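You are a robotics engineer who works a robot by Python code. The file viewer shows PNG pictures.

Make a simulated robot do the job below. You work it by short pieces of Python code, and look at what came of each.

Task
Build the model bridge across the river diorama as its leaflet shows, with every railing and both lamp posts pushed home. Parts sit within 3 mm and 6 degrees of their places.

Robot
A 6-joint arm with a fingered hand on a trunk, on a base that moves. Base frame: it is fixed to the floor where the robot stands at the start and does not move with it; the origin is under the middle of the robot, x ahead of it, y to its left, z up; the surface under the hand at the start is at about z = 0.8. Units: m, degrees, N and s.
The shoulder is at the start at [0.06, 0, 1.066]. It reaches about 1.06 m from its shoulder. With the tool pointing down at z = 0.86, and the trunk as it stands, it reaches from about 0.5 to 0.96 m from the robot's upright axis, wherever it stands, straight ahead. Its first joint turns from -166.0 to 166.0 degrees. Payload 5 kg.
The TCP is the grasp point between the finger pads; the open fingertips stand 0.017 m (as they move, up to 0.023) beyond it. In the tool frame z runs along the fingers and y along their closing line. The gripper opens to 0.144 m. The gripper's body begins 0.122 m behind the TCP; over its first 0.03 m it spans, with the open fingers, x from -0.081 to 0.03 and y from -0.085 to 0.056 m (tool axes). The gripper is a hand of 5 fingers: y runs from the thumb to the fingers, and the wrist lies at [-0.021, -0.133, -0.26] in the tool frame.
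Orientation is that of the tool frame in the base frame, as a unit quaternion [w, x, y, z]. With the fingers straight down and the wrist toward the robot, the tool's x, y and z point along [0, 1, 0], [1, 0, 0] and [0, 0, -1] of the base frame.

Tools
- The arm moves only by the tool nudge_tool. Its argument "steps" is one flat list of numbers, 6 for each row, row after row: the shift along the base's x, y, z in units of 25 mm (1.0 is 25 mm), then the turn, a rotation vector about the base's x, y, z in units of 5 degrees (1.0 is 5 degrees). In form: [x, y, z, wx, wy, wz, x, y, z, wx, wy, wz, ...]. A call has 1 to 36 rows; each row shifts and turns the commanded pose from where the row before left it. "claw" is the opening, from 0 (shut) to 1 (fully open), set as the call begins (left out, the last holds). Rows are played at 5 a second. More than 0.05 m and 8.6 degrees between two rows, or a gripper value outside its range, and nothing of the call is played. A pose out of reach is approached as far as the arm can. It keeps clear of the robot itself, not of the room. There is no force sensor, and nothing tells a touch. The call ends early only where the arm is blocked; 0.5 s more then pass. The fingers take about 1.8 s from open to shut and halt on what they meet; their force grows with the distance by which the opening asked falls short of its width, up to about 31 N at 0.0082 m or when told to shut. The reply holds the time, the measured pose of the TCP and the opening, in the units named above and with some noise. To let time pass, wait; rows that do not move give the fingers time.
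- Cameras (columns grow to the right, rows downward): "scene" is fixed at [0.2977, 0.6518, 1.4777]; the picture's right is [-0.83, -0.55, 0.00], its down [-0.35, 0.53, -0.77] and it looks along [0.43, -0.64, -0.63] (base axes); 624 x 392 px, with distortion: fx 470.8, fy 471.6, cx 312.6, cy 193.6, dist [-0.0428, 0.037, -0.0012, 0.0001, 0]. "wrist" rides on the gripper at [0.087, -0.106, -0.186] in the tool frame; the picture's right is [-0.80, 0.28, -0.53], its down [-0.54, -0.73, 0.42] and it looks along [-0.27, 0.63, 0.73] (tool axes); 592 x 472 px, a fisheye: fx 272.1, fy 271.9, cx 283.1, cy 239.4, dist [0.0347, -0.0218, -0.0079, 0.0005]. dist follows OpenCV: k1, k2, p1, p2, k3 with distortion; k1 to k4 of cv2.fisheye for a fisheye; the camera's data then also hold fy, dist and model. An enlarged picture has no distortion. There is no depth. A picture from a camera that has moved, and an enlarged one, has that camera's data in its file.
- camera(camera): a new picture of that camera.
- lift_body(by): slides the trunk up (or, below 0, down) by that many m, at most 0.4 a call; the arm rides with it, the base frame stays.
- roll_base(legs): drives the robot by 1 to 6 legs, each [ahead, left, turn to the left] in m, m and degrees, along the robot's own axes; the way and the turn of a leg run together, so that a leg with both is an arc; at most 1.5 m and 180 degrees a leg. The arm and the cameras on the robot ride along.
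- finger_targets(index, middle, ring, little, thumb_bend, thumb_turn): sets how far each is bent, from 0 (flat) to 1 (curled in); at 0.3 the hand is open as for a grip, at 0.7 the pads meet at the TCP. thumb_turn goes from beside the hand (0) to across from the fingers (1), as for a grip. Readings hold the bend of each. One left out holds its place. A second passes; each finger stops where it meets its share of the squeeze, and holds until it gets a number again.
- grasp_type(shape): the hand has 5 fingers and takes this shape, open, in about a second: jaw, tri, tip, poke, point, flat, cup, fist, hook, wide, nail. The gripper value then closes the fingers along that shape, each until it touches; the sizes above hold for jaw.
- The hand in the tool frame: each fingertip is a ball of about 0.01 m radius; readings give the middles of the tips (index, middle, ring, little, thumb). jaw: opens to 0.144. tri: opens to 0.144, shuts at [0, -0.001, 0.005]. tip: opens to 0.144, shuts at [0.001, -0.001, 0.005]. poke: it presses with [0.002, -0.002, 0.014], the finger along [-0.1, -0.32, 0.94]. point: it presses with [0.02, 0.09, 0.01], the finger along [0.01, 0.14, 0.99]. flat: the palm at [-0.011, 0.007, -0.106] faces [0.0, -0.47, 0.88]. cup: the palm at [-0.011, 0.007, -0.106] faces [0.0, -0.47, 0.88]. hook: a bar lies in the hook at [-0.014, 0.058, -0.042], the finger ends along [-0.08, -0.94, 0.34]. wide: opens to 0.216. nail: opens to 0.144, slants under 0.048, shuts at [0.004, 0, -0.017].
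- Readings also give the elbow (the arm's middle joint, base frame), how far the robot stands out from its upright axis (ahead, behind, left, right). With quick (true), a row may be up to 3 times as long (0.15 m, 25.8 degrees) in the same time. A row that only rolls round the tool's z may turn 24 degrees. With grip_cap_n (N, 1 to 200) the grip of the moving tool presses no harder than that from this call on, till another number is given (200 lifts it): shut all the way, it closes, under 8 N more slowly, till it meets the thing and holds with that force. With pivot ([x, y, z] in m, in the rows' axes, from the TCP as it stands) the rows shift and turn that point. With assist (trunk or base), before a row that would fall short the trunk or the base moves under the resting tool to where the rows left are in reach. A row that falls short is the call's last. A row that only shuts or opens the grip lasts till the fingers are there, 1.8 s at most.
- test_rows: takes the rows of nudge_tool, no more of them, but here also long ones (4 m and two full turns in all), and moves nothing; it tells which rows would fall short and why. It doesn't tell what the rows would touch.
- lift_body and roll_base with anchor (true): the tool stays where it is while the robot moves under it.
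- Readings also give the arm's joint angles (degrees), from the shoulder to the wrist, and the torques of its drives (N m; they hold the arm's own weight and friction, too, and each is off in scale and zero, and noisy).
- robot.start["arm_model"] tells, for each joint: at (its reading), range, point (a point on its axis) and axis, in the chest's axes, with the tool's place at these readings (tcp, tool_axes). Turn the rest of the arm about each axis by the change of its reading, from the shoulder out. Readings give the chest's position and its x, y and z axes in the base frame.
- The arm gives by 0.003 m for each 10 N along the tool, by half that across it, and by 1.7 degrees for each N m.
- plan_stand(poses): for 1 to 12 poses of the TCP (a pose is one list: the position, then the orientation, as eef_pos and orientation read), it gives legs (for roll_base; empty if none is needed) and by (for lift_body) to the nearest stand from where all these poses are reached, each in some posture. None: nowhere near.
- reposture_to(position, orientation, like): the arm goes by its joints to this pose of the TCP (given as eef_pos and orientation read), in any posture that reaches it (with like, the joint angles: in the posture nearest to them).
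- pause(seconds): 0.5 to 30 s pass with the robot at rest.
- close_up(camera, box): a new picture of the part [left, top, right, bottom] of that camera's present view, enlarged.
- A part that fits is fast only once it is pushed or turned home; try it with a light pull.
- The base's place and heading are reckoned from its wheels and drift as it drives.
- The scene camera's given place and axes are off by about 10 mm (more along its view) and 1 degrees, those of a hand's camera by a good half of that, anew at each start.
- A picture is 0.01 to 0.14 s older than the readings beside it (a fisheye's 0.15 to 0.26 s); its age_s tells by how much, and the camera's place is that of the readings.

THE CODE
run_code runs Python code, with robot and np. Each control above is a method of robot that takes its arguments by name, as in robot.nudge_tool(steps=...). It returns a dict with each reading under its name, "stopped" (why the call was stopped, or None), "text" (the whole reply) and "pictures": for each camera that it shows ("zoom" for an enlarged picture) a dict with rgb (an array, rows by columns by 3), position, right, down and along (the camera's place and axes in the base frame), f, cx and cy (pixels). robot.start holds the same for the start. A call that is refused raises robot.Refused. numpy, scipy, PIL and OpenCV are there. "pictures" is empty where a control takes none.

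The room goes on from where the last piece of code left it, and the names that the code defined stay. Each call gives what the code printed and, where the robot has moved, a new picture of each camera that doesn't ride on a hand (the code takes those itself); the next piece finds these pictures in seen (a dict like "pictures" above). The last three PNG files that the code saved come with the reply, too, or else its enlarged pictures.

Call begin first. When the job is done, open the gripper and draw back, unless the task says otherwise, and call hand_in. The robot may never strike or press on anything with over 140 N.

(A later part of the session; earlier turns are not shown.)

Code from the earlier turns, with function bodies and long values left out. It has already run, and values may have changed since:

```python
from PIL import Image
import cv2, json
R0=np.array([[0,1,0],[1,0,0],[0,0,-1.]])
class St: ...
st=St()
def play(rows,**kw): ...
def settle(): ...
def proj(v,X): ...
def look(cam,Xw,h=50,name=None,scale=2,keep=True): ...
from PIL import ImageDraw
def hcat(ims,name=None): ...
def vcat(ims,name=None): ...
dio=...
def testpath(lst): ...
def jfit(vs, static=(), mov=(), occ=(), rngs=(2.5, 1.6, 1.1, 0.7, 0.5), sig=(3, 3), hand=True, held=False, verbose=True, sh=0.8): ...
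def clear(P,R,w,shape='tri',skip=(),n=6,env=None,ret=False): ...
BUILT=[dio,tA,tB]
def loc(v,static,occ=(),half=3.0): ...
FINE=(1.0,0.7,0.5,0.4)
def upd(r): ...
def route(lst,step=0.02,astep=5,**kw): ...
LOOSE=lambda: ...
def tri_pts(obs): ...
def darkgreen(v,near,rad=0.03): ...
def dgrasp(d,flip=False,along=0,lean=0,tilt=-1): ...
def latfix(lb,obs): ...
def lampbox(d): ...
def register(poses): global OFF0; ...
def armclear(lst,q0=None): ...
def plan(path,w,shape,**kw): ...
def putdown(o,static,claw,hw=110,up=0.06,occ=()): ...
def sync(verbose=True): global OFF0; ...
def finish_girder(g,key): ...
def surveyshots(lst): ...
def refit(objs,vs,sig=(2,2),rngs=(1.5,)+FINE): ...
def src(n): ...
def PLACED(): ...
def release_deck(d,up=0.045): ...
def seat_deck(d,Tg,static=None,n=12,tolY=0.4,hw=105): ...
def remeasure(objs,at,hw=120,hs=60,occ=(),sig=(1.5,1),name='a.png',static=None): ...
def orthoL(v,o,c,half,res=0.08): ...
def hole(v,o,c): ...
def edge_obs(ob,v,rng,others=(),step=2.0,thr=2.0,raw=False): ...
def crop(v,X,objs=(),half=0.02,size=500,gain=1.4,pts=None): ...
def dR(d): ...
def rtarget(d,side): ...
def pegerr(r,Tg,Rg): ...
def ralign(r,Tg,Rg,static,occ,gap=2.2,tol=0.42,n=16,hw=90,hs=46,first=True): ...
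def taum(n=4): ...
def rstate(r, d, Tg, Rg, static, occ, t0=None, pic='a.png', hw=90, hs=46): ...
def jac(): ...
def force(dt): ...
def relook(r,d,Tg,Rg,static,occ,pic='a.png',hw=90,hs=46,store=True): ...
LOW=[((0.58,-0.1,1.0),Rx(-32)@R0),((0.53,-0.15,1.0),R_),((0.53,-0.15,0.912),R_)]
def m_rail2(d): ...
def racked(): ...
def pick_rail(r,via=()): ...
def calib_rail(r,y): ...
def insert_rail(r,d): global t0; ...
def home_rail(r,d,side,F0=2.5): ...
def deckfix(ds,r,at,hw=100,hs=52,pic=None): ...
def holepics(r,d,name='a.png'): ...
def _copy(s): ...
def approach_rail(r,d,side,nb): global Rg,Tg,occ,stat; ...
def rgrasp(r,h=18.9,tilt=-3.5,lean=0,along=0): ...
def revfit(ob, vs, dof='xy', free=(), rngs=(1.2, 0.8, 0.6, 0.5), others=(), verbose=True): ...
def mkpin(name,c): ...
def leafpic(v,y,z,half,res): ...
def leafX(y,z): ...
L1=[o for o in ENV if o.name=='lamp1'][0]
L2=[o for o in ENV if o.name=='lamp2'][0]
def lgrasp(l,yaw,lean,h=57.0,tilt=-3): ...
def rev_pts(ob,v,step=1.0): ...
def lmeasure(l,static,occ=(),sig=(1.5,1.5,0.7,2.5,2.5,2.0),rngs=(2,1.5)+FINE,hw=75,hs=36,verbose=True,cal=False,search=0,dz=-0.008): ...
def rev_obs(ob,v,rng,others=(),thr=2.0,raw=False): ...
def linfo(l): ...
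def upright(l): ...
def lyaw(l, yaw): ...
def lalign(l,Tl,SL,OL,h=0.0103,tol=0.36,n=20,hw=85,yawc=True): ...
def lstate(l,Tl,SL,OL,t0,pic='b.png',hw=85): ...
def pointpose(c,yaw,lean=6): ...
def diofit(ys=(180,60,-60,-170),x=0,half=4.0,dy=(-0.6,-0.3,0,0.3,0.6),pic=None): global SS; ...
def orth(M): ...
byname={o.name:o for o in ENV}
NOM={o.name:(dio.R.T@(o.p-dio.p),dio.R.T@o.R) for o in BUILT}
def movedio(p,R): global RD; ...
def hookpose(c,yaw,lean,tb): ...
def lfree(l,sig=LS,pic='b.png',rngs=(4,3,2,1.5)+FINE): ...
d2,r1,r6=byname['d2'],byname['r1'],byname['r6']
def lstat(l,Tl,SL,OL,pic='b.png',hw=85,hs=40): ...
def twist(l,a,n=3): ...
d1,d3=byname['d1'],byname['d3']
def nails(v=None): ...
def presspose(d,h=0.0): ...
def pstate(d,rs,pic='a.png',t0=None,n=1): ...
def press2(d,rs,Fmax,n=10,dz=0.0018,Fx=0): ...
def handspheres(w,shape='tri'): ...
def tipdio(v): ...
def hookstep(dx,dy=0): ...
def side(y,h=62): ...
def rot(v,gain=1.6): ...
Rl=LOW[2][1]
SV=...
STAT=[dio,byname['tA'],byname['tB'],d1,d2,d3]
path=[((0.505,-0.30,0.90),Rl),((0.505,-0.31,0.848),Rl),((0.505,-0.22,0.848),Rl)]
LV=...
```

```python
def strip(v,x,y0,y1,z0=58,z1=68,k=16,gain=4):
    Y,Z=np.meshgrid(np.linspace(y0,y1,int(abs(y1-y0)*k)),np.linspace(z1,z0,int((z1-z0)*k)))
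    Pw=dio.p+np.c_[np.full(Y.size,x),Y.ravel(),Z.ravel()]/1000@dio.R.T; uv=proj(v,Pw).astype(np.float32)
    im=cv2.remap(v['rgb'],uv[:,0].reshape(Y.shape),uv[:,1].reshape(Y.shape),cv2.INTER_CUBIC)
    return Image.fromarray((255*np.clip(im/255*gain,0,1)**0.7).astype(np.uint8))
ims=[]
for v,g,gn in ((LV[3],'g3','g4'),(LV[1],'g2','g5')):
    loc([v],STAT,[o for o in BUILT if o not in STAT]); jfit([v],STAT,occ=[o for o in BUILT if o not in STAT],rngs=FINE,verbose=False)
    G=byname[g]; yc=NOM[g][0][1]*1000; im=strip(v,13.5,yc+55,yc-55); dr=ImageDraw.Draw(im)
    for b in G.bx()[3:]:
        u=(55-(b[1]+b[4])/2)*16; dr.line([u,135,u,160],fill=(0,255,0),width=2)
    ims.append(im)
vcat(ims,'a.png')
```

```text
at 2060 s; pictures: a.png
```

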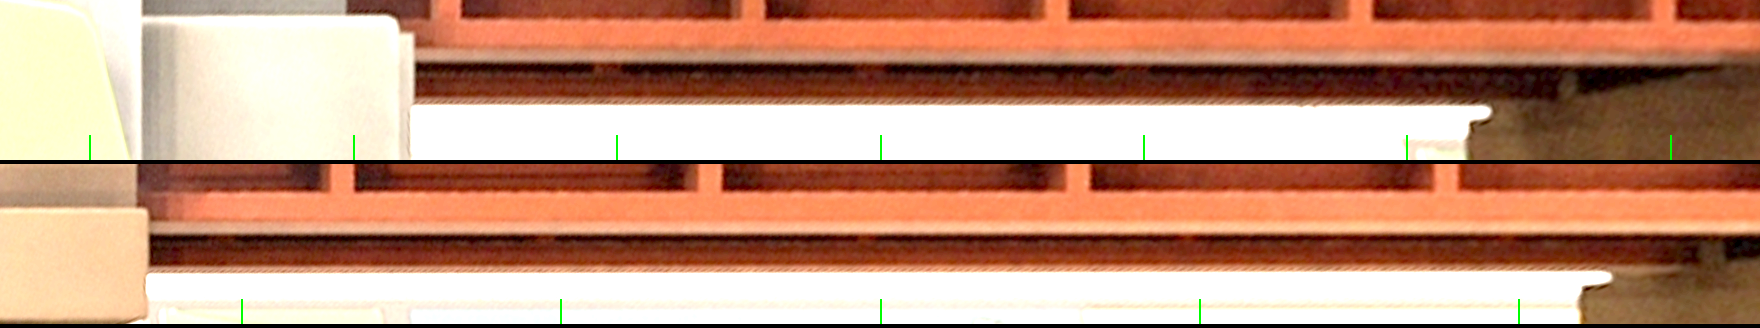

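```python
path=[((0.505,-0.22,0.92),Rl),((0.52,-0.17,1.02),Rl),((0.56,-0.12,1.05),LOW[0][1]),((0.56,-0.20,1.10),R0),((0.47,-0.30,1.14),R0)]
if plan(path,0.03,'tip'):
    print(route(path,step=0.02,astep=4)); upd(robot.grasp_type(shape='jaw')); play([[0]*6]*6,claw=1.0); upd(robot.pause(seconds=3))
print(st.p,st.w)
E=diofit(half=2.4,dy=(-0.2,0,0.2))
VS2=[look('scene',dio.w([0,y,80]),48,keep=False) for y in (170,75,0,-80,-160)]
ims=[crop(VS2[0],L2.p+[0,0,0.03],[L2],0.05,500),crop(VS2[-1],L1.p+[0,0,0.03],[L1],0.05,500)]; hcat(ims,'b.png')
v=look('scene',dio.w([0,0,60]),130,keep=False); Image.fromarray(v['rgb']).resize((1248,784),Image.LANCZOS).save('a.png')
```

```text
hand [(37.3, 'nailI', 'diox'), (46.9, 'index', 'r5'), (100.4, 'nailI', 'r5'), (116.8, 'nailI', 'r5'), (165.1, 'nailI', 'r5')]
arm [((375, 'leaflet'), 0.0, [-1, 11, 144, -136, 66, 65]), ((412, 'leaflet'), 0.0, [-9, -2, 139, -116, 65, 42]), ((421, 'leaflet'), 0.0, [0, -9, 124, -60, 39, 14]), ((444, 'leaflet'), 0.0, [31, -2, 106, 11, 54, -58]), ((516, 'leaflet'), 0.0, [49, -4, 102, 12, 70, -80])]
every row is in reach
True
[ 0.4716 -0.3002  1.1404] 0.1345
ends off [[2.71, 1.29], [-0.5, 1.28]] yaw -0.46 (1031, 1217)
at 2079 s; pictures: scene, b.png, a.png
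```

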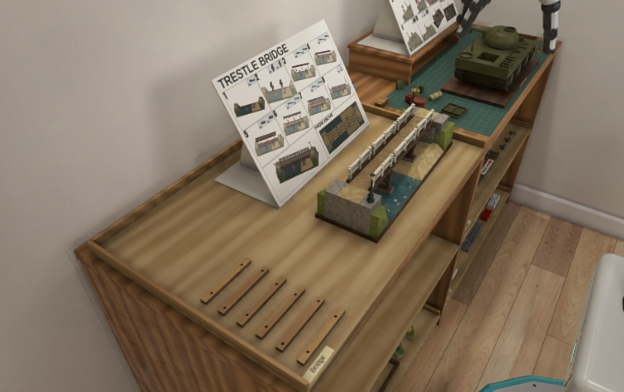

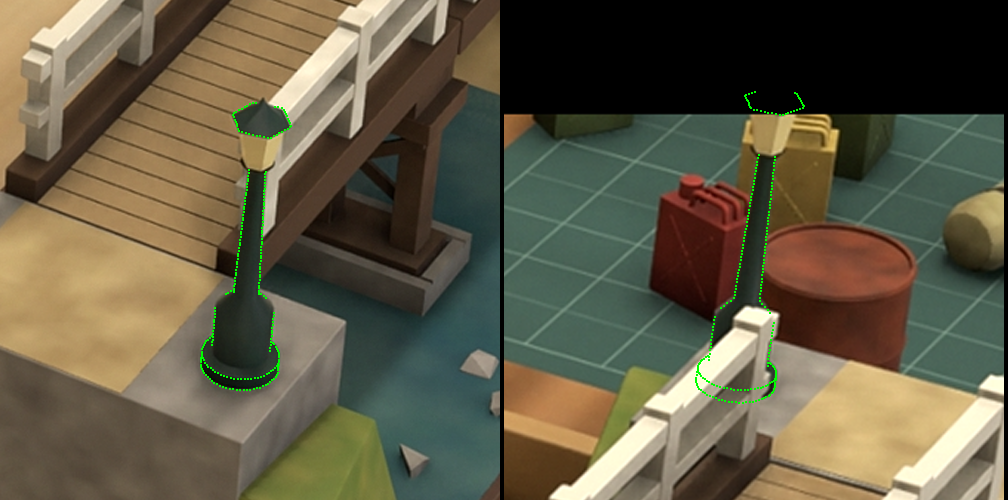

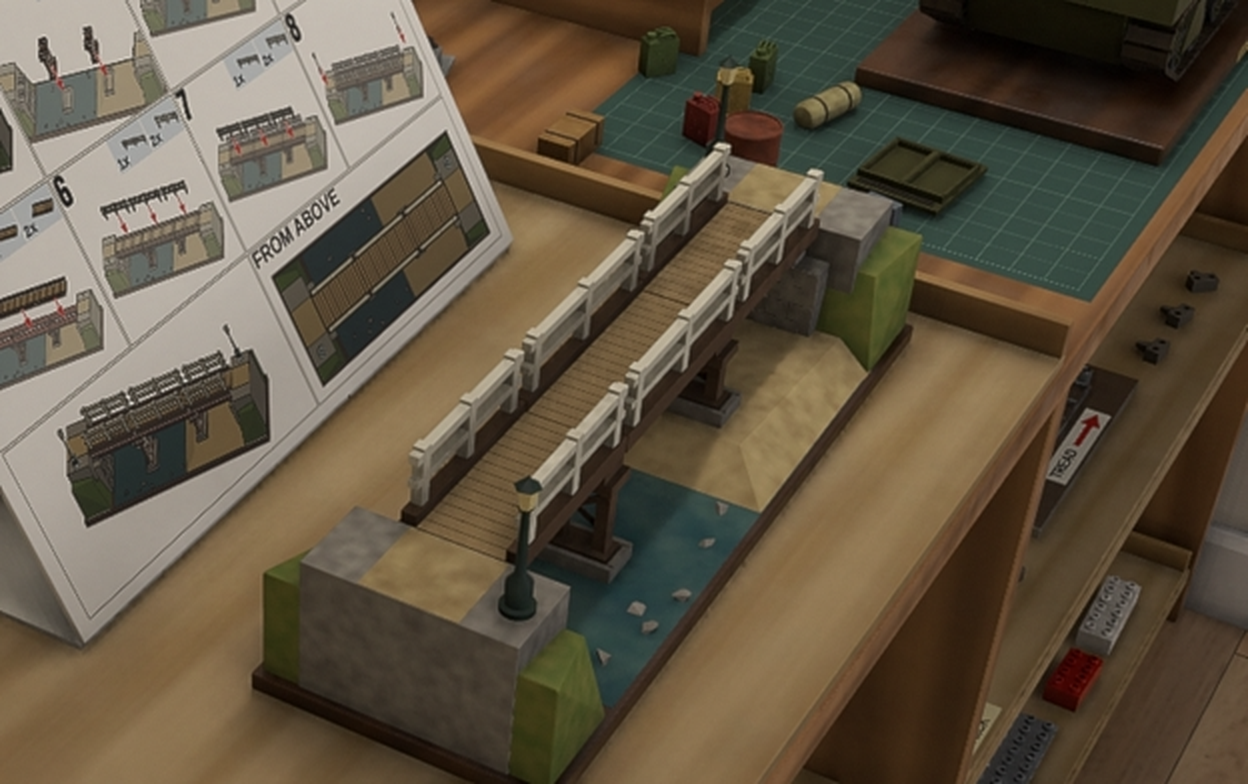

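Request:
hand_in()

```text
Handed in.
```

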